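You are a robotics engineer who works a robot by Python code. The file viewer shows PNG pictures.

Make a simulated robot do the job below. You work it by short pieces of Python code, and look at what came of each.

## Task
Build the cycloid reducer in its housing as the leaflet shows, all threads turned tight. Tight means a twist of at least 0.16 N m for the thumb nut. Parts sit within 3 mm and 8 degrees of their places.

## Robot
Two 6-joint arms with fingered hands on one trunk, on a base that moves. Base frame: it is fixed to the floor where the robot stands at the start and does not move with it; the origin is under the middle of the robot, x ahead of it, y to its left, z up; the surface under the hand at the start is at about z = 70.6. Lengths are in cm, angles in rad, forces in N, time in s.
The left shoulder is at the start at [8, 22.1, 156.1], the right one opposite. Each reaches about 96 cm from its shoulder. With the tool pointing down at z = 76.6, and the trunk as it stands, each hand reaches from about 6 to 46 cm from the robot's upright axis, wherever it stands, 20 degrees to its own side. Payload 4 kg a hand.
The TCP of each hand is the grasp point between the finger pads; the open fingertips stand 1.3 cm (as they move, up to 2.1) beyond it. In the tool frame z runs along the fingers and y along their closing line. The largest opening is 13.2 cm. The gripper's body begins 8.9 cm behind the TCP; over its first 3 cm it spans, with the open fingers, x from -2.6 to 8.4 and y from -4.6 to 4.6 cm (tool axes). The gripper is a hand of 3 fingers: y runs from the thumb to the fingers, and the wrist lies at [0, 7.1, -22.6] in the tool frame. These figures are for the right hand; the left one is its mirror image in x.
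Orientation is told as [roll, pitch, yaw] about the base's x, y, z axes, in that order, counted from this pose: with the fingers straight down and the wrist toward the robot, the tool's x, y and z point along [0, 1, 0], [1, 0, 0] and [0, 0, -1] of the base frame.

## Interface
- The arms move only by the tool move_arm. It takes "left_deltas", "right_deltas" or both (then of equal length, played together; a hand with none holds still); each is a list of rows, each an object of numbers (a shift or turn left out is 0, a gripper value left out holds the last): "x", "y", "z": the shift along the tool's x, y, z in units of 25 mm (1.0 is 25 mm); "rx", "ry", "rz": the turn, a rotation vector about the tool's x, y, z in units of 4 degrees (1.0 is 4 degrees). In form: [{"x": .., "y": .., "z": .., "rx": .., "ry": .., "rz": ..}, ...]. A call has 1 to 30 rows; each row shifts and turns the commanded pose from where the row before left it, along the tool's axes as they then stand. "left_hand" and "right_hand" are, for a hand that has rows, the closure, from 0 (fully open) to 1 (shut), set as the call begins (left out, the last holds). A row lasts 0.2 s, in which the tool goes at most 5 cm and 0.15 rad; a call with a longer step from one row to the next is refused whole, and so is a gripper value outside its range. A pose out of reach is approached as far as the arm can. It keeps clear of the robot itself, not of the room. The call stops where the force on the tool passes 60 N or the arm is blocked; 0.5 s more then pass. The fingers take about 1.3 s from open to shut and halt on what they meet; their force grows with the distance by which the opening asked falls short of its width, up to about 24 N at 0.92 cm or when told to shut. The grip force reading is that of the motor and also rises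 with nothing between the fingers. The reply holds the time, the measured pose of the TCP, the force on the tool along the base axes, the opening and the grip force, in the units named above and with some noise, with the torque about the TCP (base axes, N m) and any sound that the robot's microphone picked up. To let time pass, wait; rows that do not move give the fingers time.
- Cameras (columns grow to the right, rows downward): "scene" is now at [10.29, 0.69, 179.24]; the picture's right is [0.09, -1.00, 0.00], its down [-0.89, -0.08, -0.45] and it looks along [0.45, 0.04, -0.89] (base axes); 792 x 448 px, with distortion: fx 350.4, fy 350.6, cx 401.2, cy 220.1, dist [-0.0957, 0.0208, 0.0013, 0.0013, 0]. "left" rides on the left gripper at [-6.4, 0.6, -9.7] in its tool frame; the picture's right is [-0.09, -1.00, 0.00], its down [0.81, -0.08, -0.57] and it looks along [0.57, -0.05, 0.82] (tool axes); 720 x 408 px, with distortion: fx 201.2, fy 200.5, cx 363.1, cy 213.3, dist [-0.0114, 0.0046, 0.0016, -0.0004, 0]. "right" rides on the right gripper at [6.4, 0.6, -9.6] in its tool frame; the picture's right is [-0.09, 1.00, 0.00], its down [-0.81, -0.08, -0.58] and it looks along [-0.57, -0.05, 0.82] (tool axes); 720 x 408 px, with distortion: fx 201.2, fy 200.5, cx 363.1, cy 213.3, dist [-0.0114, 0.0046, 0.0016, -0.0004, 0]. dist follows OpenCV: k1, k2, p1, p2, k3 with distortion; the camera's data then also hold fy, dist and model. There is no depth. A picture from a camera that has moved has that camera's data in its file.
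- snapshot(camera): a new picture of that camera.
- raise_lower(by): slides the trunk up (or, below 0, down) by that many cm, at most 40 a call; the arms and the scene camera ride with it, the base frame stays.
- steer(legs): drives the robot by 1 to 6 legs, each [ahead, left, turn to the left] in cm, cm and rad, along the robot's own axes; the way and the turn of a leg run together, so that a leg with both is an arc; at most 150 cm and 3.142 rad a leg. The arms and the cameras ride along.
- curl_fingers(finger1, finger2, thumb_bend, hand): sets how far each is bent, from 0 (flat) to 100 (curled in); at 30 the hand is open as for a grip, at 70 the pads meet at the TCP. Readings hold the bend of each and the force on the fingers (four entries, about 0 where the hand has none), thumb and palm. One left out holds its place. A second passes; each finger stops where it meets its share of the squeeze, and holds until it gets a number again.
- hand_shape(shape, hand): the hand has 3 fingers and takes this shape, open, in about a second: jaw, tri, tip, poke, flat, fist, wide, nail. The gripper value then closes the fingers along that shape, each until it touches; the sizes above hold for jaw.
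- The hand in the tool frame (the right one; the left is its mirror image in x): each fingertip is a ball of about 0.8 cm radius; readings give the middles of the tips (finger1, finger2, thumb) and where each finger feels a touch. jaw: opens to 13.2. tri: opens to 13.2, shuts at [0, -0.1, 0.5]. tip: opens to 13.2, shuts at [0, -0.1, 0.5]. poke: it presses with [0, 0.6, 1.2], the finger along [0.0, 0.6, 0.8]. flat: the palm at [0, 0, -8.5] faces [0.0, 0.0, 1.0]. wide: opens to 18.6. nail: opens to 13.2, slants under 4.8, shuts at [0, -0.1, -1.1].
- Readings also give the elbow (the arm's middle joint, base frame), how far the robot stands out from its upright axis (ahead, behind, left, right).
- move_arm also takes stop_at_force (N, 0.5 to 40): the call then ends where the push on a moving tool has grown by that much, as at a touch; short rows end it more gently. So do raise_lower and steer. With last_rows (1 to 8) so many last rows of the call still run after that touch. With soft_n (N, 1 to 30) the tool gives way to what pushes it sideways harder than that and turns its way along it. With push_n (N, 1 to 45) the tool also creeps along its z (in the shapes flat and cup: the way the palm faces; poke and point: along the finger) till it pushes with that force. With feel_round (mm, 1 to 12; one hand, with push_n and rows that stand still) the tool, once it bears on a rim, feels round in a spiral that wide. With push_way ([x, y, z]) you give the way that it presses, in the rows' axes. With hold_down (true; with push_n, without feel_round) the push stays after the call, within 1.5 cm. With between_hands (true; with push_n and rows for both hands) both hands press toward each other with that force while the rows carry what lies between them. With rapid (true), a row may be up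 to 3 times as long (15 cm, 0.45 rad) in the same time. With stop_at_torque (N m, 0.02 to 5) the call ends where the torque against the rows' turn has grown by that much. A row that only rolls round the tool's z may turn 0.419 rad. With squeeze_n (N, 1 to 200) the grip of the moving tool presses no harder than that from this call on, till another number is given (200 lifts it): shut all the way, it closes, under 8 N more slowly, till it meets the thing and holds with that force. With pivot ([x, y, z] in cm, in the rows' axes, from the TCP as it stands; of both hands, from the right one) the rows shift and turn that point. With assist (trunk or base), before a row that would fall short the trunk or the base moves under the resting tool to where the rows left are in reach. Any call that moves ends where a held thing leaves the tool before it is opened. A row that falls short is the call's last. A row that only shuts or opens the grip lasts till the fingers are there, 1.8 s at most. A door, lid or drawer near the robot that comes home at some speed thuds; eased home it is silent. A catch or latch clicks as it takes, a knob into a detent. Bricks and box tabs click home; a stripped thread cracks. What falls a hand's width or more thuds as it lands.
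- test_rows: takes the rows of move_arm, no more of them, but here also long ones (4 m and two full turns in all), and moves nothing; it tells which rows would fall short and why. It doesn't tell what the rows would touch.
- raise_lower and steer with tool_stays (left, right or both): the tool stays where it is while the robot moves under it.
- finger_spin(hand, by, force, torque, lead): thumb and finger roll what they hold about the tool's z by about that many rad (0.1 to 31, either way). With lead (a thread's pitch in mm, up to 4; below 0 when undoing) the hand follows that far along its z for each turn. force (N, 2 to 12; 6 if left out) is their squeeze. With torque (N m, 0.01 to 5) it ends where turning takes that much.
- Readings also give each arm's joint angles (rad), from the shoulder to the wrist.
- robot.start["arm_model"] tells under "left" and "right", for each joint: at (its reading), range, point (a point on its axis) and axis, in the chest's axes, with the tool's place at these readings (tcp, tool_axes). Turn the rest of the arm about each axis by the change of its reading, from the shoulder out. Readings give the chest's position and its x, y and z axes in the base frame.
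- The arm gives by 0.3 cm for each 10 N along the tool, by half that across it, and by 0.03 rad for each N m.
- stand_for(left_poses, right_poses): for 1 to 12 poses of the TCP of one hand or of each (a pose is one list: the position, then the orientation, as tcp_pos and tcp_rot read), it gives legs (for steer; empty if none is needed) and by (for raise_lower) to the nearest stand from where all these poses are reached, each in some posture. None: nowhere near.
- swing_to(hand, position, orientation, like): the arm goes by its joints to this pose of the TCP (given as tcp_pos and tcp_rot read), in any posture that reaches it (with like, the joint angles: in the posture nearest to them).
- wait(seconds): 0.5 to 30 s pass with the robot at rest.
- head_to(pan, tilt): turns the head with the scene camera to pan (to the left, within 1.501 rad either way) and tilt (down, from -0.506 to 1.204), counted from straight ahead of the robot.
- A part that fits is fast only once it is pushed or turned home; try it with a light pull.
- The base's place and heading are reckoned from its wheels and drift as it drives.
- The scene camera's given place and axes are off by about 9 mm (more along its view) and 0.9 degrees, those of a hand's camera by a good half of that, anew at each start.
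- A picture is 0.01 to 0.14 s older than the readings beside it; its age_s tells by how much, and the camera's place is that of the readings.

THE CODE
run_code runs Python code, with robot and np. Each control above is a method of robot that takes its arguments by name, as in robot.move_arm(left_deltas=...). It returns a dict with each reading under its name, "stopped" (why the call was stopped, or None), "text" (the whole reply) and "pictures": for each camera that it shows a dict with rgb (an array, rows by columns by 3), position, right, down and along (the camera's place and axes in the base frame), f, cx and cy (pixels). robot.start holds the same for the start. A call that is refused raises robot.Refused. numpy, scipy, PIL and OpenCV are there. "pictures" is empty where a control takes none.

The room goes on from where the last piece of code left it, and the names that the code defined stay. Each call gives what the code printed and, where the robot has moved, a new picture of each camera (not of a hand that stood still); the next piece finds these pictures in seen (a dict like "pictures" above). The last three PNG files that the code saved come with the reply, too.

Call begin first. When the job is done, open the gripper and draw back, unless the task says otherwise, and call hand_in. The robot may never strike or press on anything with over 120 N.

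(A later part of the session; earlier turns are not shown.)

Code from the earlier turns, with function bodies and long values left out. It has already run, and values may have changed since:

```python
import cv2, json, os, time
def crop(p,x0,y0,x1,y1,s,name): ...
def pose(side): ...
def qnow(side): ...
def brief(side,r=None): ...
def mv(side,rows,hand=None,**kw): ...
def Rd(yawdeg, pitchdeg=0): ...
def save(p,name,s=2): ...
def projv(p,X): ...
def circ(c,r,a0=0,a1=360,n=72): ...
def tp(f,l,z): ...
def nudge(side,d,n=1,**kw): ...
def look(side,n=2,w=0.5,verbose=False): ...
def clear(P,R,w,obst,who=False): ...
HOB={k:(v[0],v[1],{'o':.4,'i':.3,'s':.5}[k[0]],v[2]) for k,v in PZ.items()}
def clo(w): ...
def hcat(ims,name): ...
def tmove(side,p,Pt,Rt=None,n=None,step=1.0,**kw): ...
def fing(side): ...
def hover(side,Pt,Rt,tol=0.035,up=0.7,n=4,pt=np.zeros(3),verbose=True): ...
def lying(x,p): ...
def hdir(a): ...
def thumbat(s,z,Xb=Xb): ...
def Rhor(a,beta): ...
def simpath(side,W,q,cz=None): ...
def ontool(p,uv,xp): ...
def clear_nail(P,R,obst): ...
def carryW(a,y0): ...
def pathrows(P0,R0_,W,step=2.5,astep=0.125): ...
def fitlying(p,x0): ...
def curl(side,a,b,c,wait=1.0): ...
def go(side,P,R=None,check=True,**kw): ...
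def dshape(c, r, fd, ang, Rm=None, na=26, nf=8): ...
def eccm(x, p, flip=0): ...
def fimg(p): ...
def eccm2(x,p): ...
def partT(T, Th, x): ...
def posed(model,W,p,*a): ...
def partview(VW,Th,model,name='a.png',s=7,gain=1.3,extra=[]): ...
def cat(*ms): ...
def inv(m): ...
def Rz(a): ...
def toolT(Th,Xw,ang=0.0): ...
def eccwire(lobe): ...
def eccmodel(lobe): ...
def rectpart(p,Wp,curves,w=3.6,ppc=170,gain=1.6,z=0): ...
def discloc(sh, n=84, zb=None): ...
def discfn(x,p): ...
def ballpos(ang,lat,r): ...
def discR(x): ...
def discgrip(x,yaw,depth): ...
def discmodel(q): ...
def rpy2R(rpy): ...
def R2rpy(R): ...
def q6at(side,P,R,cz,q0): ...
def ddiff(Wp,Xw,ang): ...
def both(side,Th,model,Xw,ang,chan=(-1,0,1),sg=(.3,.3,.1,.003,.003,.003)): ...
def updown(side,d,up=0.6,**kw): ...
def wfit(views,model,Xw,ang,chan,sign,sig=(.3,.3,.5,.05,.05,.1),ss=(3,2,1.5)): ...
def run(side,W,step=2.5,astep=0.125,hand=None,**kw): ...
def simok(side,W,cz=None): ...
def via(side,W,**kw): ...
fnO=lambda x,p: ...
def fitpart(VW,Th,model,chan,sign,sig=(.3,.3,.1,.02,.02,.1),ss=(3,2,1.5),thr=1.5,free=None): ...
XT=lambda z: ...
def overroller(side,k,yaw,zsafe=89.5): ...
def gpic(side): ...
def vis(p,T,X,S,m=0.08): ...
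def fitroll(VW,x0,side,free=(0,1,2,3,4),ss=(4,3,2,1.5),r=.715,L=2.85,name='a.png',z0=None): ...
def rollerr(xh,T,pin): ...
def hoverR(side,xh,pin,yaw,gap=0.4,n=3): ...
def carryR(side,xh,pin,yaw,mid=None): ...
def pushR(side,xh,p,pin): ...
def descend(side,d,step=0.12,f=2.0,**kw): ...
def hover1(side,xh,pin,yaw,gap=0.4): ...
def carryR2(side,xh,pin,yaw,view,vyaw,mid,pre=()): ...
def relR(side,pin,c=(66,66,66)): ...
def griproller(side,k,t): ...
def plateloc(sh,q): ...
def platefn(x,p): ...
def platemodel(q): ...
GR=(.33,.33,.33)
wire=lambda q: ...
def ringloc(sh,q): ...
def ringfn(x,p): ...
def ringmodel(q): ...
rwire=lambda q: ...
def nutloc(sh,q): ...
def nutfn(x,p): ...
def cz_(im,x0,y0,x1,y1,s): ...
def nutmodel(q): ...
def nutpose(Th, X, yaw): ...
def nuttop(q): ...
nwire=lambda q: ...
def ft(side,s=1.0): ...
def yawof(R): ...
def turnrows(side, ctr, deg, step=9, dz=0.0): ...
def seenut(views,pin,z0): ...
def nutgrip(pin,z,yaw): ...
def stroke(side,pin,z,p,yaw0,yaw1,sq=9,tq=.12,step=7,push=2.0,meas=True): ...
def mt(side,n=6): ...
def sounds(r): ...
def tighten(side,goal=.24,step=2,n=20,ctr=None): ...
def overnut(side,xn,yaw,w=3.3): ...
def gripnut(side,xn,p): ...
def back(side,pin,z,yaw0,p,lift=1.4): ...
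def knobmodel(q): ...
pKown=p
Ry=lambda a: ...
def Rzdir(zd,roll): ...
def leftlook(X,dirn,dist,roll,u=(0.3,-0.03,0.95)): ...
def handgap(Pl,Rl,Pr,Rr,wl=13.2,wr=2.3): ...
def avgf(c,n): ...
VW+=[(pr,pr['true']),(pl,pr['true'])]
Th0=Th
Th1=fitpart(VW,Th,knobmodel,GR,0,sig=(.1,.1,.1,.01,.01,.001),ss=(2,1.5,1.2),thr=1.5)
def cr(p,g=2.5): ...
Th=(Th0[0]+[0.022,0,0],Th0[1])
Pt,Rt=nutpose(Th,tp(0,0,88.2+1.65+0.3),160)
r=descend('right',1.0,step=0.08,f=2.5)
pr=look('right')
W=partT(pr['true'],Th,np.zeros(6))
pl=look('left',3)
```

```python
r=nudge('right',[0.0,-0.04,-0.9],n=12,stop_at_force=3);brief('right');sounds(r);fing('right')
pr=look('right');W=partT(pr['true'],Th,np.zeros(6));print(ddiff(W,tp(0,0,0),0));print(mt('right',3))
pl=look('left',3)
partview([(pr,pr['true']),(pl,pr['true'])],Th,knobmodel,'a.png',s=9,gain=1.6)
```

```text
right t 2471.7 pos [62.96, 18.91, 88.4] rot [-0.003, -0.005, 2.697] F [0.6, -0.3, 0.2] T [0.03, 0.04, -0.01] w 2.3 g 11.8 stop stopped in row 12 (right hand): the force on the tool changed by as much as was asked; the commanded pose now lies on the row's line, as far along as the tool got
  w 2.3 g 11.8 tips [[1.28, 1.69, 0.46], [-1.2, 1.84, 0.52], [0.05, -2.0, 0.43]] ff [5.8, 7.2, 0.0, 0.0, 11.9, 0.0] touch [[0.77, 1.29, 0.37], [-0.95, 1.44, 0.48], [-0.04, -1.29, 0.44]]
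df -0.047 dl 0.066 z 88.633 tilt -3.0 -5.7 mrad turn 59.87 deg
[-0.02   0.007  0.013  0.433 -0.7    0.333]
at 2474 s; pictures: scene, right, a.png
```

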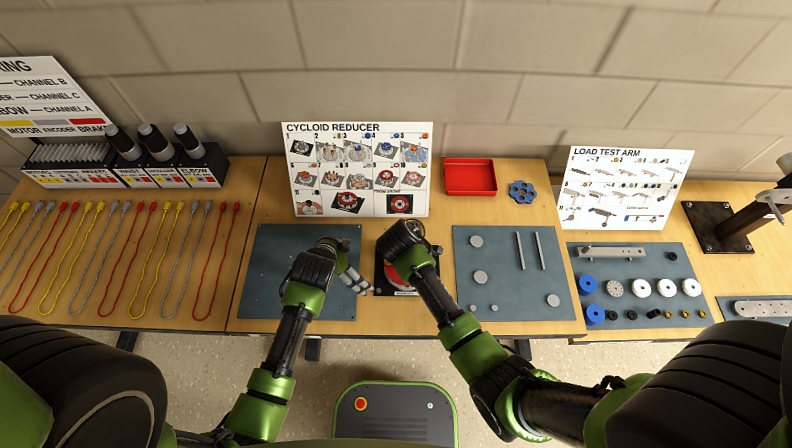

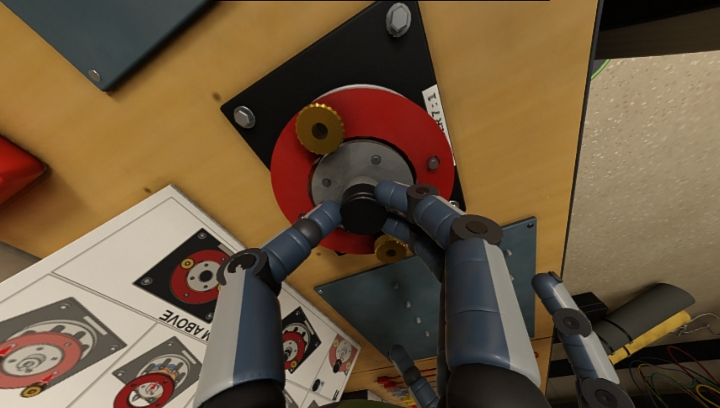

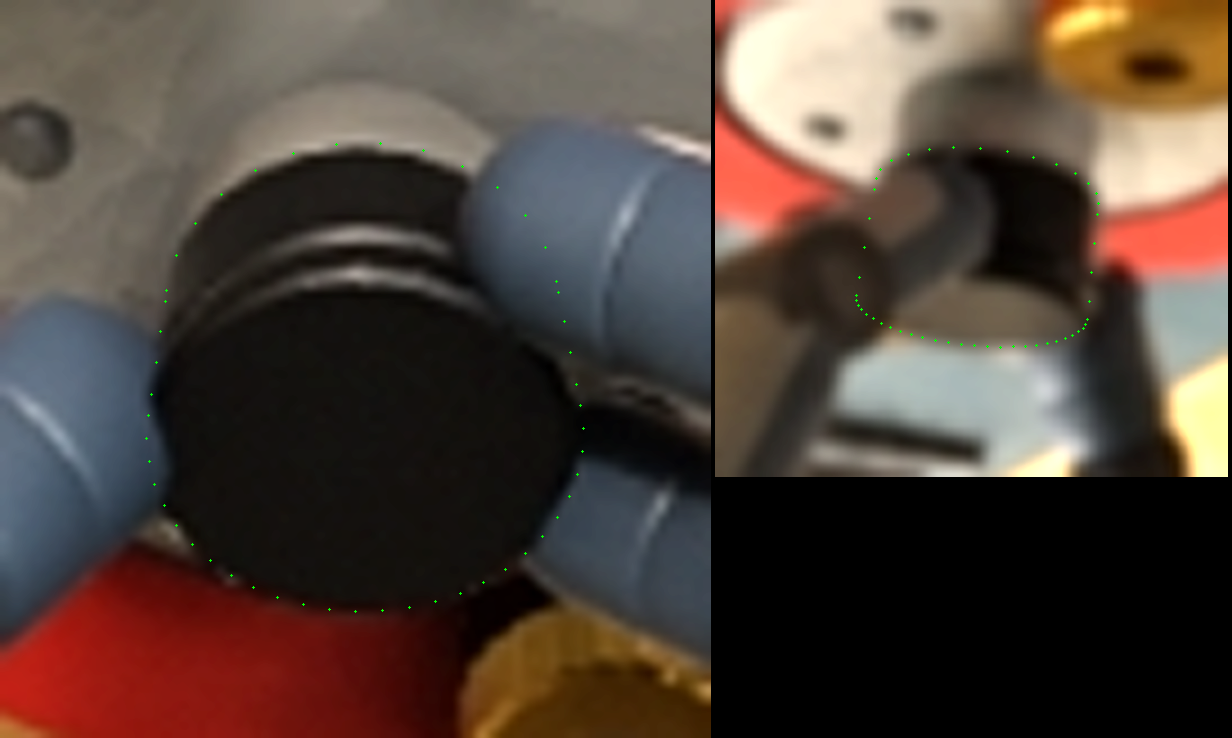

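```python
for F in (4,8):
    r=mv('right',[{}]*12,push_n=F);brief('right');sounds(r);fing('right');print(r['text'][:420])
    pr=look('right');W=partT(pr['true'],Th,np.zeros(6));print(F,ddiff(W,tp(0,0,0),0));print(mt('right',3))
pl=look('left',3)
partview([(pr,pr['true']),(pl,pr['true'])],Th,knobmodel,'a.png',s=9,gain=1.6)
```

```text
right t 2476.8 pos [62.97, 18.92, 88.35] rot [-0.003, -0.003, 2.697] F [-1.3, -1.6, 3.5] T [0.01, 0.03, 0.02] w 2.29 g 12.1 stop None
  w 2.29 g 12.1 tips [[1.19, 1.71, 0.41], [-1.2, 1.84, 0.52], [0.04, -1.92, 0.44]] ff [6.5, 6.8, 0.1, 0.0, 11.5, 0.0] touch [[0.8, 1.29, 0.39], [-0.99, 1.36, 0.49], [0.07, -1.35, 0.38]]
t: 2476.8
left_tcp_pos: [61.03, 32.69, 90.26]
left_tcp_rot: [0.435, 0.002, -2.801]
left_ft_force: [-0.6, -0.3, 0.1]
left_mean force: [0.02, -0.17, -0.1]
left_wrist_torque: [0.02, 0.02, 0.02]
left_gripper_width: 13.14
left_grip_force: 0.1
left_shape: tip
left_bend: [29.0, 30.0, 30.0]
left_finger forces: [0.0, 0.0, 0.1, 0.0, 0.0, 0.0]
left_fingertips: [[-1.24, 7.49, 0.63], [1.2, 7.37, 0.47], [0.06, -7.45, 0.32]]
left_j
4 df -0.040 dl 0.071 z 88.574 tilt -2.9 -6.9 mrad turn 59.88 deg
[ 0.037  0.01   0.003 -0.433 -1.5    4.2  ]
right t 2481.3 pos [62.94, 18.71, 88.34] rot [-0.004, -0.005, 2.697] F [-0.8, -2.5, 7.8] T [0.06, 0.02, -0.01] w 2.34 g 12.1 stop None
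  w 2.34 g 12.1 tips [[1.19, 1.71, 0.41], [-1.2, 1.84, 0.52], [-0.07, -1.89, 0.31]] ff [7.4, 8.1, 0.0, 0.0, 13.4, 0.1] touch [[0.87, 1.31, 0.35], [-0.93, 1.42, 0.48], [0.01, -1.3, 0.3]]
t: 2481.3
left_tcp_pos: [61.02, 32.68, 90.27]
left_tcp_rot: [0.435, 0.002, -2.801]
left_ft_force: [-0.1, -0.8, 0.3]
left_mean force: [0.22, -0.06, 0.02]
left_wrist_torque: [-0.04, 0.01, -0.07]
left_gripper_width: 13.14
left_grip_force: 0.0
left_shape: tip
left_bend: [29.0, 30.0, 30.0]
left_finger forces: [0.0, 0.1, 0.1, 0.0, 0.1, 0.1]
left_fingertips: [[-1.24, 7.49, 0.63], [1.2, 7.37, 0.47], [0.06, -7.45, 0.32]]
left
8 df -0.006 dl 0.067 z 88.507 tilt -2.2 -7.3 mrad turn 59.89 deg
[ 0.04   0.067  0.01  -0.933 -2.567  7.233]
at 2484 s; pictures: scene, a.png
```

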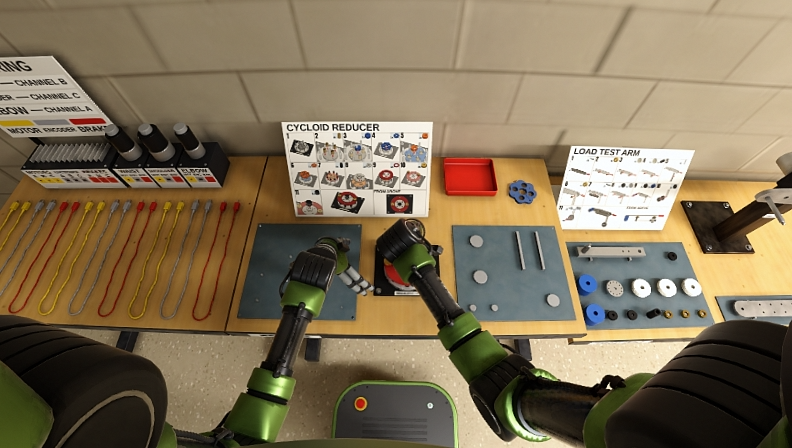

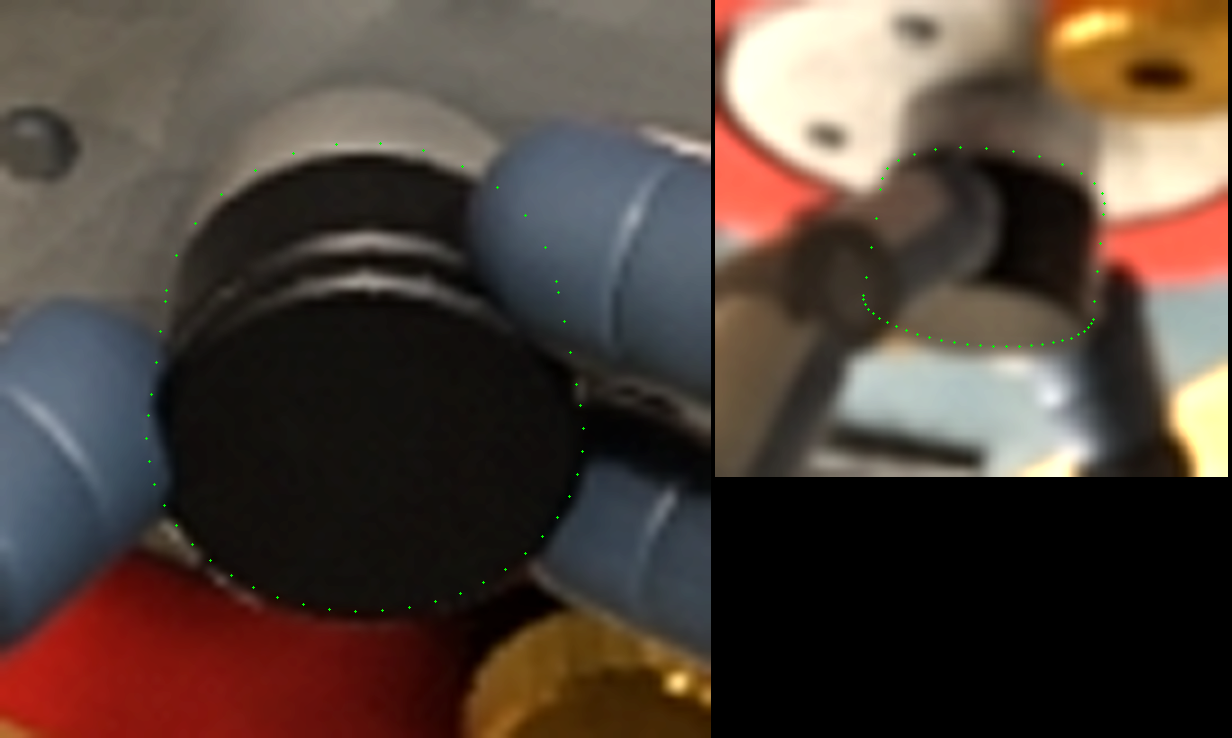

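```python
r=nudge('right',[0,-0.05,0.3],n=4);brief('right');print(mt('right',3))
pr=look('right');W=partT(pr['true'],Th,np.zeros(6));print(ddiff(W,tp(0,0,0),0));i0=cr(pr,2)
r=nudge('right',[0,0,0.3],n=6,stop_at_force=2.5);brief('right');sounds(r);print(mt('right',3))
pr=look('right');W=partT(pr['true'],Th,np.zeros(6));print(ddiff(W,tp(0,0,0),0));i1=cr(pr,2)
r=mv('right',[{}]*15,push_n=6);brief('right');sounds(r)
pr=look('right');W=partT(pr['true'],Th,np.zeros(6));print(ddiff(W,tp(0,0,0),0));i2=cr(pr,2);print(mt('right',3))
hcat([i0,i1,i2],'a.png')
```

```text
right t 2484.8 pos [62.94, 18.7, 88.38] rot [-0.003, -0.005, 2.697] F [-0.4, -1.5, 4.2] T [0.03, 0.05, 0.02] w 2.35 g 12.2 stop None
[ 0.007  0.03   0.    -0.367 -0.233  1.933]
df -0.009 dl 0.047 z 88.570 tilt -2.4 -6.4 mrad turn 59.86 deg
right t 2488.3 pos [63.07, 18.71, 88.75] rot [-0.003, -0.005, 2.697] F [0.4, 0.6, 0.5] T [0.01, 0.01, -0.02] w 2.34 g 12.1 stop None
[ 0.007 -0.     0.007 -0.233  0.033  0.267]
df -0.011 dl -0.016 z 88.847 tilt -2.9 -5.8 mrad turn 59.87 deg
right t 2493.7 pos [63.03, 18.76, 88.35] rot [-0.004, -0.005, 2.697] F [-1.5, -0.3, 6.1] T [0.05, 0.06, -0.01] w 2.35 g 11.7 stop None
df 0.036 dl 0.025 z 88.521 tilt -1.6 -7.2 mrad turn 59.92 deg
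[ 0.04   0.053  0.017 -1.2    0.1    5.933]
at 2496 s; pictures: scene, a.png
```

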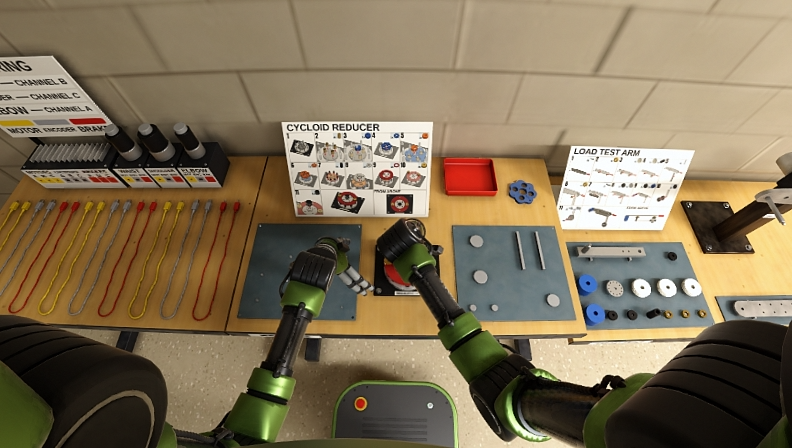

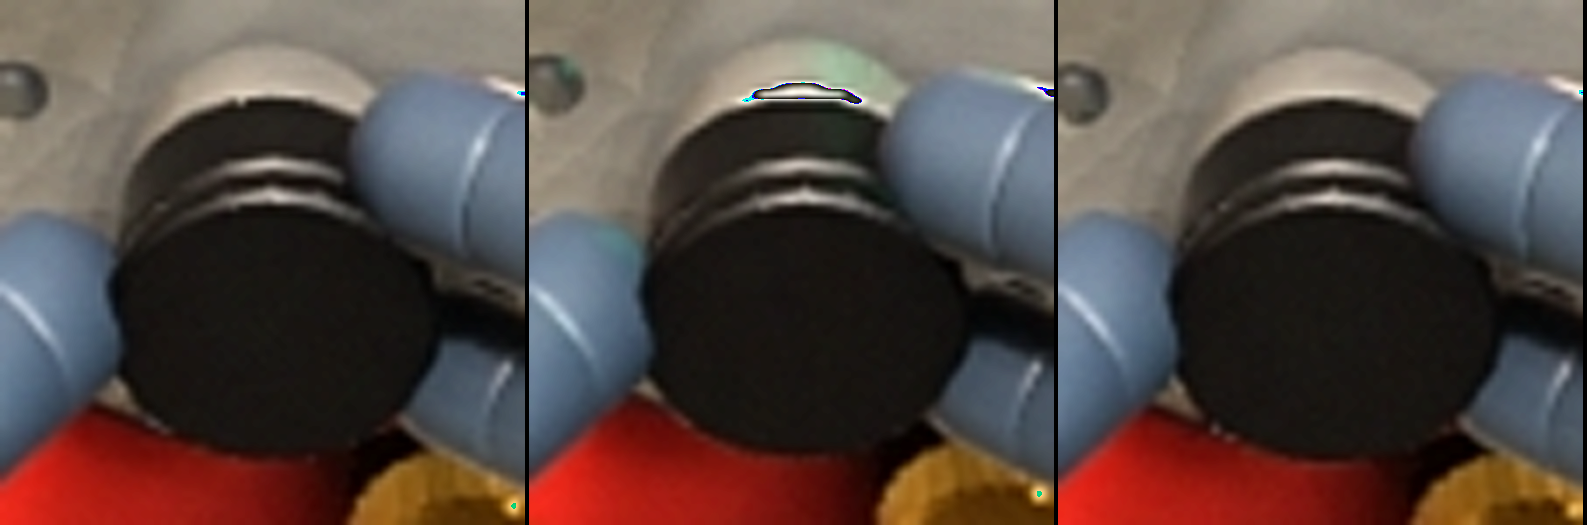

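```python
r=nudge('right',[0,0,0.15],n=2)
r=mv('right',[{}]*5,hand=clo(5.0));fing('right');sounds(r)
r=nudge('right',[0,0,2.0],n=4,stop_at_force=3);brief('right')
r=mv('right',[{}]*5,hand=clo(9.0))
pr=look('right',4);pl=look('left',4)
KV=[pr,pl]
Wk=wfit(KV,knobmodel,tp(0,0,88.62),0,GR,0,sig=(.2,.2,.3,.001,.001,.001),ss=(2,1.5,1.2));print(ddiff(Wk,tp(0,0,0),0))
I=(np.zeros(3),np.eye(3))
partview([(pr,I),(pl,I)],Wk,knobmodel,'a.png',s=9,gain=1.6)
```

```text
  w 5.04 g 0.0 tips [[1.2, 3.26, 0.48], [-1.17, 3.24, 0.52], [0.04, -3.42, 0.44]] ff [0.0, 0.0, 0.1, 0.0, 0.0, 0.0] touch None
right t 2499.6 pos [62.96, 18.65, 90.23] rot [-0.003, -0.003, 2.697] F [0.0, 0.1, 0.6] T [0.01, 0.0, 0.03] w 5.04 g 0.1 stop None
fit [-0.021, 0.032, 0.047, 0.0, 0.0, 0.0] n 101 med 0.16
df -0.024 dl 0.030 z 88.667 tilt 0.0 0.0 mrad turn 0.00 deg
at 2502 s; pictures: scene, right, a.png
```

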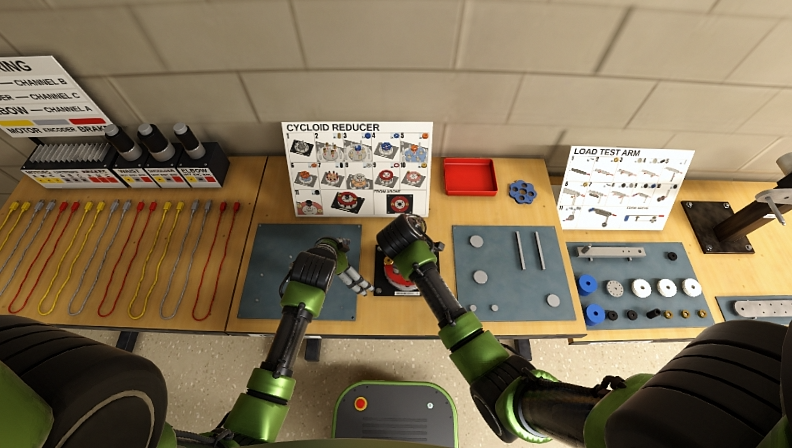

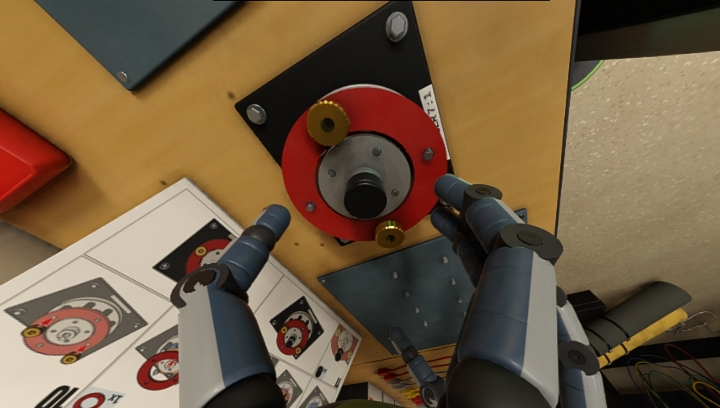

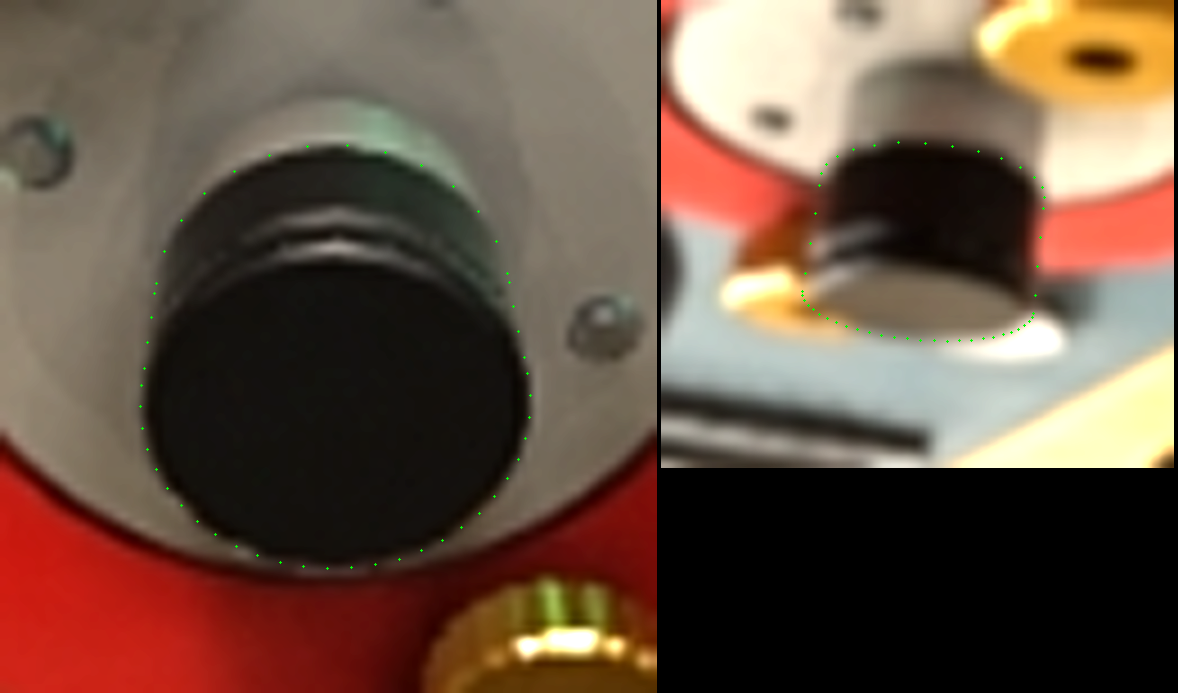

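```python
r=nudge('right',[0,0,1.2],n=2)
r=mv('right',[{}]*7,hand=0.97);fing('right')
p=look('right');Pt=tp(0,0,90.35)-p['true'][1]@np.array([0,0.0,0])
tmove('right',p,Pt,step=0.4,stop_at_force=2.5);brief('right')
r=descend('right',0.8,step=0.1,f=2.5)
for F in (6,18):
    r=mv('right',[{}]*12,push_n=F);brief('right');sounds(r)
    p=look('right');print(F,p['true'][0],mt('right',2));fing('right')
r=nudge('right',[0,0,2.5],n=5);brief('right');sounds(r)
r=mv('right',[{}]*7,hand=0.0)
pr=look('right',4);pl=look('left',4)
Wk2=wfit([pr,pl],knobmodel,tp(0,0,88.62),0,GR,0,sig=(.2,.2,.3,.001,.001,.001),ss=(2,1.5,1.2));print(ddiff(Wk2,tp(0,0,0),0))
partview([(pr,I),(pl,I)],Wk2,knobmodel,'a.png',s=9,gain=1.6)
```

```text
w 0.39 g 0.0 tips [[1.18, 0.94, 0.53], [-1.27, 0.88, 0.54], [0.02, -1.16, 0.37]] ff [0.1, 0.0, 0.0, 0.0, 0.0, 0.1] touch None
right t 2509.4 pos [62.76, 18.86, 90.33] rot [-0.003, -0.003, 2.697] F [-0.3, -0.1, 0.1] T [0.0, 0.01, 0.0] w 0.39 g 0.0 stop None
right t 2511.2 pos [62.87, 19.03, 90.09] rot [-0.003, -0.005, 2.697] F [0.2, -0.5, -0.1] T [0.01, -0.02, -0.02] w 0.51 g 0.0 stop stopped in row 6 (right hand): the force on the tool changed by as much as was asked; the commanded pose now lies on the row's line, as far along as the tool got
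right t 2513.9 pos [62.9, 18.99, 90.04] rot [-0.003, -0.001, 2.696] F [-1.6, -1.8, 5.9] T [-0.03, -0.06, -0.06] w 0.51 g 0.0 stop None
6 [62.766 18.941 89.99 ] [-0.08  -0.045 -0.025 -2.    -1.65   7.2  ]
  w 0.35 g 0.1 tips [[1.18, 0.94, 0.53], [-1.27, 0.88, 0.54], [0.05, -1.01, 0.35]] ff [0.1, 0.0, 0.0, 0.0, 7.7, 0.1] touch [None, None, [0.08, -1.09, 1.48]]
right t 2518.4 pos [62.94, 18.97, 89.74] rot [-0.007, 0.0, 2.699] F [-3.6, -0.7, 19.0] T [-0.02, 0.11, -0.03] w 0.54 g 3.5 stop None
18 [62.752 19.041 89.759] [-0.005  0.095  0.005 -4.15  -1.35  19.75 ]
  w 0.54 g 3.8 tips [[1.24, 0.69, 0.32], [-1.2, 0.66, 0.34], [0.06, -0.65, 0.18]] ff [6.2, 6.9, 0.1, 0.0, 6.1, 0.0] touch [[1.14, 0.38, 1.18], [-0.98, 0.37, 1.19], [0.12, -0.56, 1.26]]
right t 2521.2 pos [62.78, 18.81, 90.24] rot [-0.003, -0.005, 2.698] F [-0.7, 0.2, 0.3] T [-0.01, -0.01, -0.02] w 0.39 g 0.1 stop stopped in row 5 (right hand): the held thing left the tool; the commanded pose is now the measured one
fit [-0.025, 0.033, 0.046, 0.0, 0.0, 0.0] n 101 med 0.13
df -0.028 dl 0.031 z 88.666 tilt 0.0 0.0 mrad turn 0.00 deg
at 2525 s; pictures: scene, right, a.png
```

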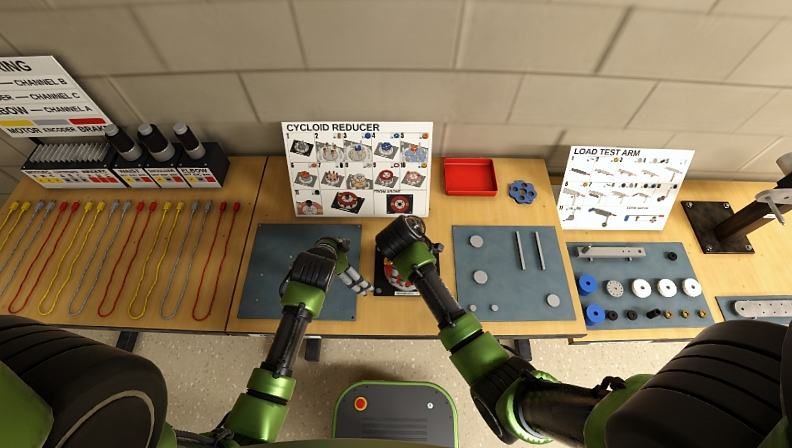

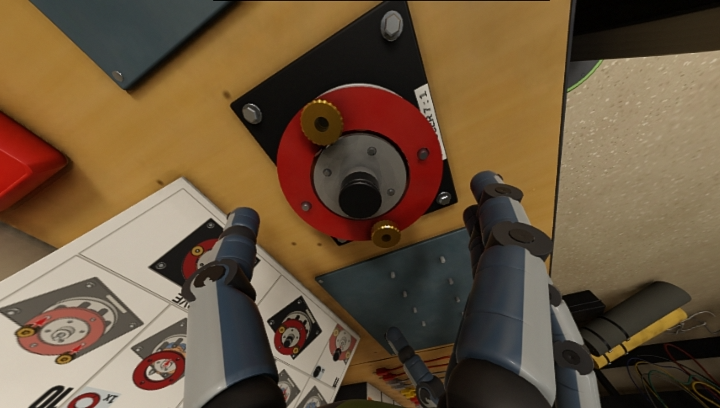

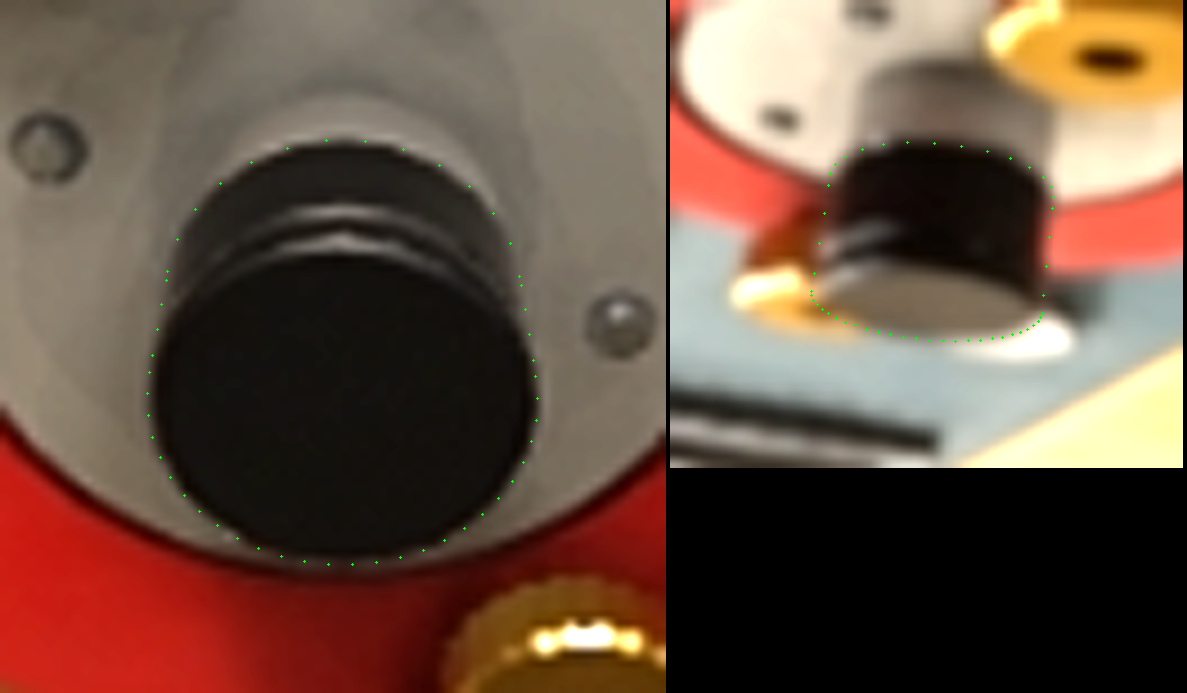

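```python
Pr,Rr=pose('right')
Pl,Rl=pose('left')
via('left',[(Pl+[0,6,8],Rl)],step=2)
Wp=[(Pr+[0,0,4],Rr),(tp(-1,0,93),Rd(125,10)),(tp(0,0,91.5),Rd(90,22))]
simpath('right',[(Pr,Rr)]+Wp,qnow('right'))
via('right',Wp,step=1.5,astep=0.1,stop_at_force=3);brief('right')
pF=avgf('right',5);save(np.ascontiguousarray(pF['rgb'][::-1,::-1]),'a.png',2.2)
```

```text
-> [ 0.042 -0.103] 94.2 err 0.0001 q6min -1.30 q4min 1.56 [-0.56   0.065  0.     1.668 -0.548 -1.3   -2.203]
 -> [-1. -0.] 93.0 err 0.0000 q6min -1.57 q4min 1.60 [-0.666  0.068  0.     1.598 -0.804 -1.573 -1.504]
 -> [0. 0.] 91.5 err 0.0000 q6min -1.78 q4min 1.50 [-0.683  0.102  0.     1.496 -0.766 -1.775 -0.84 ]
right t 2531.3 pos [62.84, 19.06, 91.65] rot [-0.382, 0.001, 1.471] F [0.4, 0.7, 1.0] T [0.0, 0.01, -0.01] w 13.15 g 0.0 stop None
at 2531 s; pictures: scene, right, left, a.png
```

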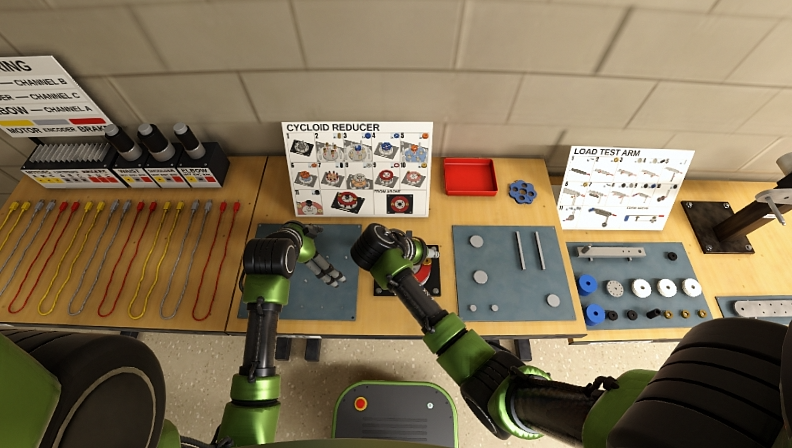

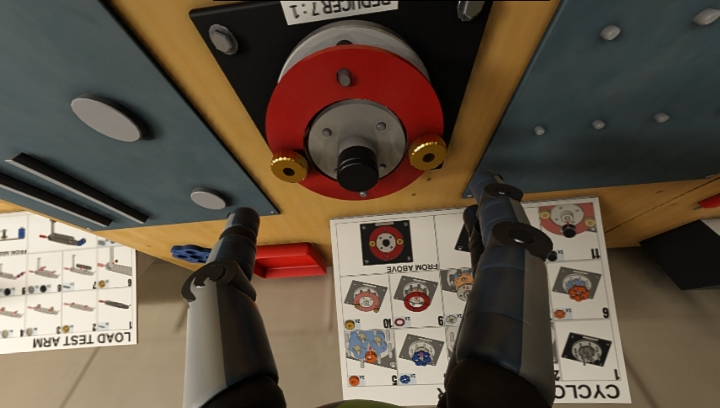

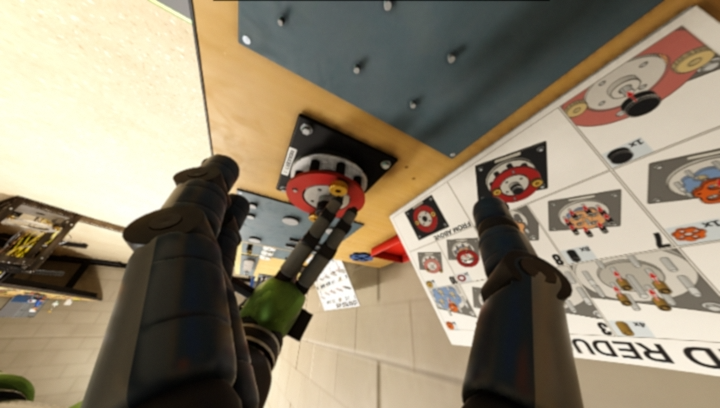

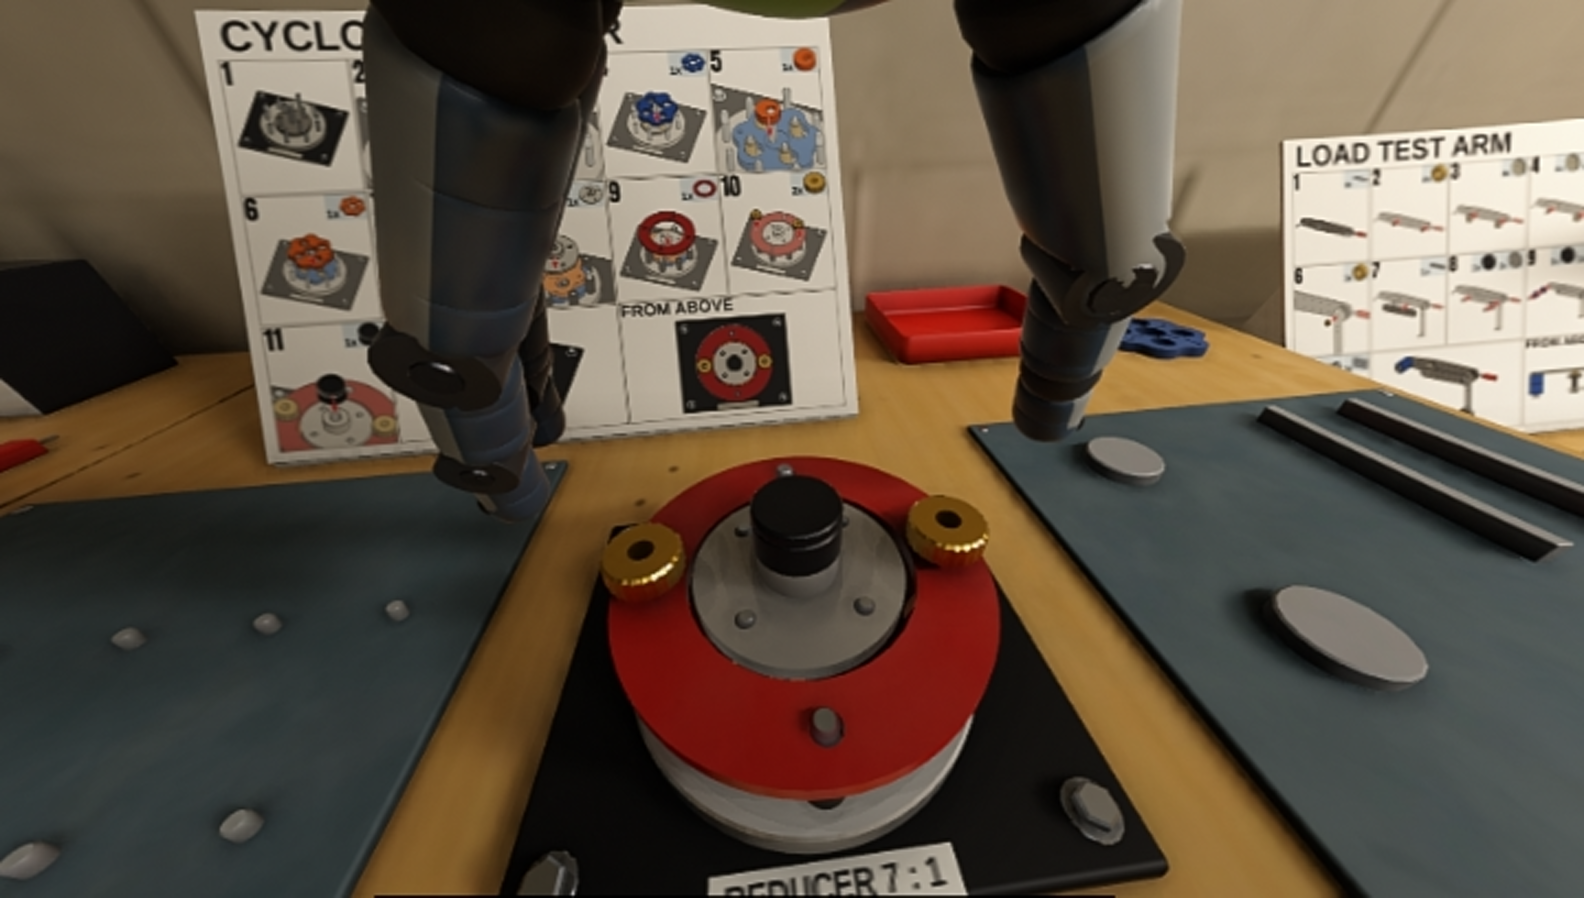

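```python
Pr,Rr=pose('right')
for yaw in (90,110,130):
    Wp=[(tp(-5,0,93),Rd(yaw,35)),(tp(-7,0,90),Rd(yaw,58)),(tp(-6.5,0,87.6),Rd(yaw,58))]
    print(yaw);simpath('right',[(Pr,Rr)]+Wp,qnow('right'))
    print(clear(*Wp[-1],13.2,HOB,True), (Wp[-1][0]+Wp[-1][1]@np.array([6.4,.6,-9.6]))[2])
```

```text
90
 -> [-5.  0.] 93.0 err 0.0000 q6min -1.78 q4min 1.52 [-0.855 -0.081  0.     1.674 -0.879 -1.783 -0.598]
 -> [-7. -0.] 90.0 err 0.0000 q6min -1.77 q4min 1.45 [-1.061 -0.147  0.     1.454 -1.093 -1.701 -0.029]
 -> [-6.5 -0. ] 87.6 err 0.0000 q6min -1.70 q4min 1.35 [-1.046 -0.113  0.     1.345 -1.09  -1.654  0.031]
(2.74, 'ring') 87.25971712123763
110
 -> [-5.  0.] 93.0 err 0.0000 q6min -1.77 q4min 1.52 [-0.891 -0.12   0.     1.672 -1.042 -1.643 -0.836]
 -> [-7. -0.] 90.0 err 0.0000 q6min -1.67 q4min 1.39 [-1.092 -0.15   0.     1.392 -1.298 -1.673 -0.251]
 -> [-6.5 -0. ] 87.6 err 0.0000 q6min -1.67 q4min 1.28 [-1.077 -0.111  0.     1.276 -1.298 -1.639 -0.181]
(2.76, 'ring') 87.41300617441179
130
 -> [-5.  0.] 93.0 err 0.0000 q6min -1.76 q4min 1.52 [-0.91  -0.169  0.     1.683 -1.172 -1.46  -1.06 ]
 -> [-7. -0.] 90.0 err 0.0000 q6min -1.60 q4min 1.35 [-1.107 -0.168  0.     1.35  -1.499 -1.598 -0.472]
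 -> [-6.5 -0. ] 87.6 err 0.0000 q6min -1.60 q4min 1.23 [-1.091 -0.125  0.     1.228 -1.504 -1.578 -0.394]
(3.02, 'ring') 88.20244384948934
at 2531 s; pictures: none, as the robot has not moved
```

```python
Wp=[(tp(-5,0,93),Rd(90,35)),(tp(-7,0,90),Rd(90,58)),(tp(-6.5,0,87.2),Rd(90,58))]
via('right',Wp[:2],step=1.5,astep=0.1,stop_at_force=3)
via('right',Wp[2:],step=0.7,astep=0.1,stop_at_force=3);brief('right')
robot.wait(seconds=0.5)
pG=avgf('right',6);im=np.ascontiguousarray(pG['rgb'][::-1,::-1])
uv=projv(pG,tp(0,0,85)[None])[0];x,y=int(719-uv[0]),int(407-uv[1]);print(x,y)
crop(np.clip(im*1.5,0,255).astype('u1'),max(0,x-125),max(0,y-60),x+125,min(408,y+90),6,'a.png')
```

```text
right t 2537.2 pos [56.28, 19.55, 87.22] rot [-1.016, -0.003, 1.471] F [0.3, 0.9, -0.2] T [-0.01, 0.0, -0.03] w 13.15 g 0.0 stop None
353 226
at 2538 s; pictures: scene, right, a.png
```

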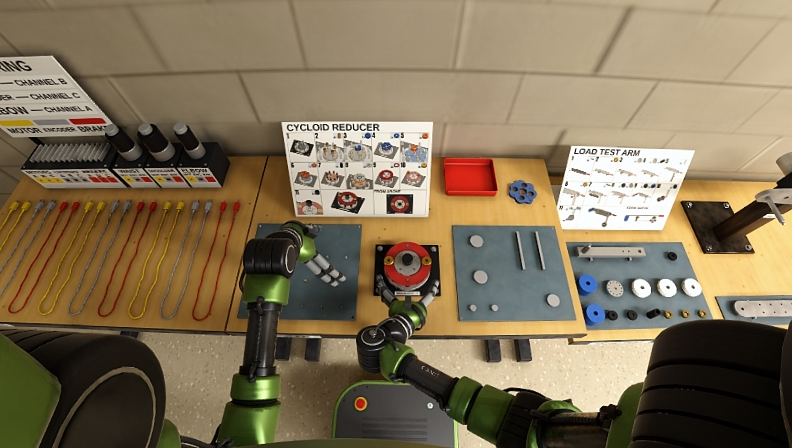

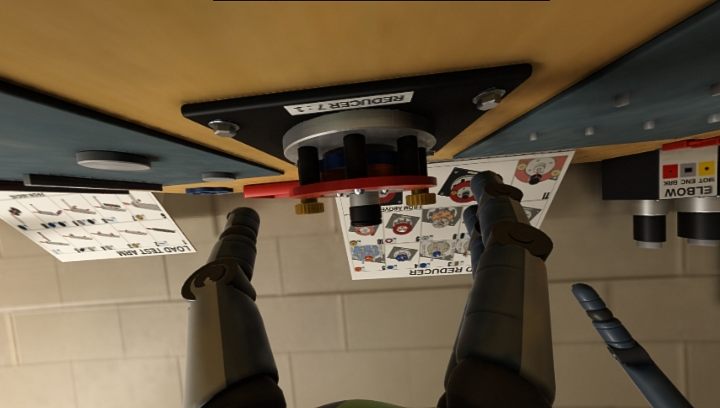

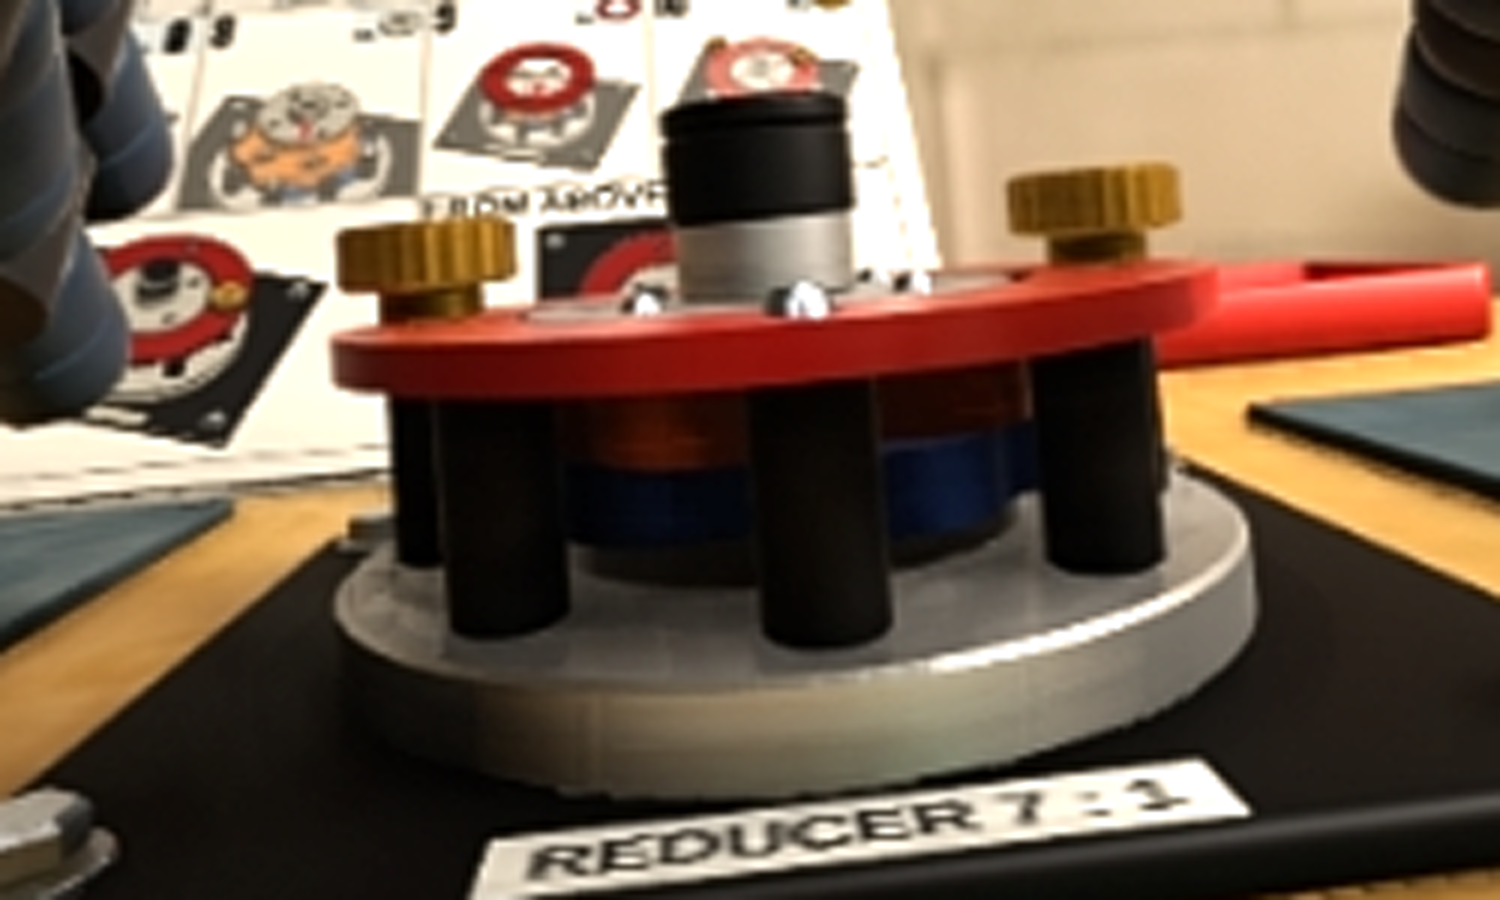

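```python
Wp=[(tp(-8,0,92),Rd(90,58)),(tp(-8,-6,98),Rd(110,30)),(tp(-10,-24,101),Rd(110,10))]
simpath('right',[pose('right')]+Wp,qnow('right'))
via('right',Wp[:1],step=1.2,astep=0.1,stop_at_force=3)
via('right',Wp[1:],step=2.5,astep=0.1);brief('right')
Pl,Rl=pose('left')
Wp=[(tp(-10,27,102),Rl)]
simpath('left',[pose('left')]+Wp,qnow('left'))
via('left',Wp,step=2.5,astep=0.1);brief('left')
robot.wait(seconds=3)
pZ=avgf('scene',3);crop(pZ,200,100,640,350,3.5,'a.png')
save(robot.start['pictures']['scene'],'b.png',2)
```

```text
-> [-8.  0.] 92.0 err 0.0000 q6min -1.75 q4min 1.35 [-1.087 -0.18   0.     1.547 -1.093 -1.751 -0.072]
 -> [-8. -6.] 98.0 err 0.0000 q6min -1.74 q4min 1.60 [-0.793 -0.273  0.     1.992 -0.992 -1.681 -1.078]
 -> [-10. -24.] 101.0 err 0.0000 q6min -1.66 q4min 2.03 [-0.077 -0.338  0.     2.233 -0.682 -1.513 -1.878]
right t 2543.7 pos [50.29, -3.82, 100.88] rot [-0.168, 0.061, 1.813] F [-0.6, -1.5, 0.0] T [0.01, 0.03, 0.03] w 13.15 g 0.0 stop None
 -> [-10.  27.] 102.0 err 0.0000 q6min -1.11 q4min 2.10 [ 0.36  -0.424  0.     2.28   0.307 -1.111 -2.931]
SHORT 1.810571405511703 0.002828426889043874
left t 2545.1 pos [56.5, 45.45, 101.37] rot [0.437, 0.004, -2.8] F [0.7, -0.2, 0.0] T [-0.01, -0.02, -0.02] w 13.14 g 0.0 stop None
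at 2548 s; pictures: scene, right, left, a.png, b.png
```

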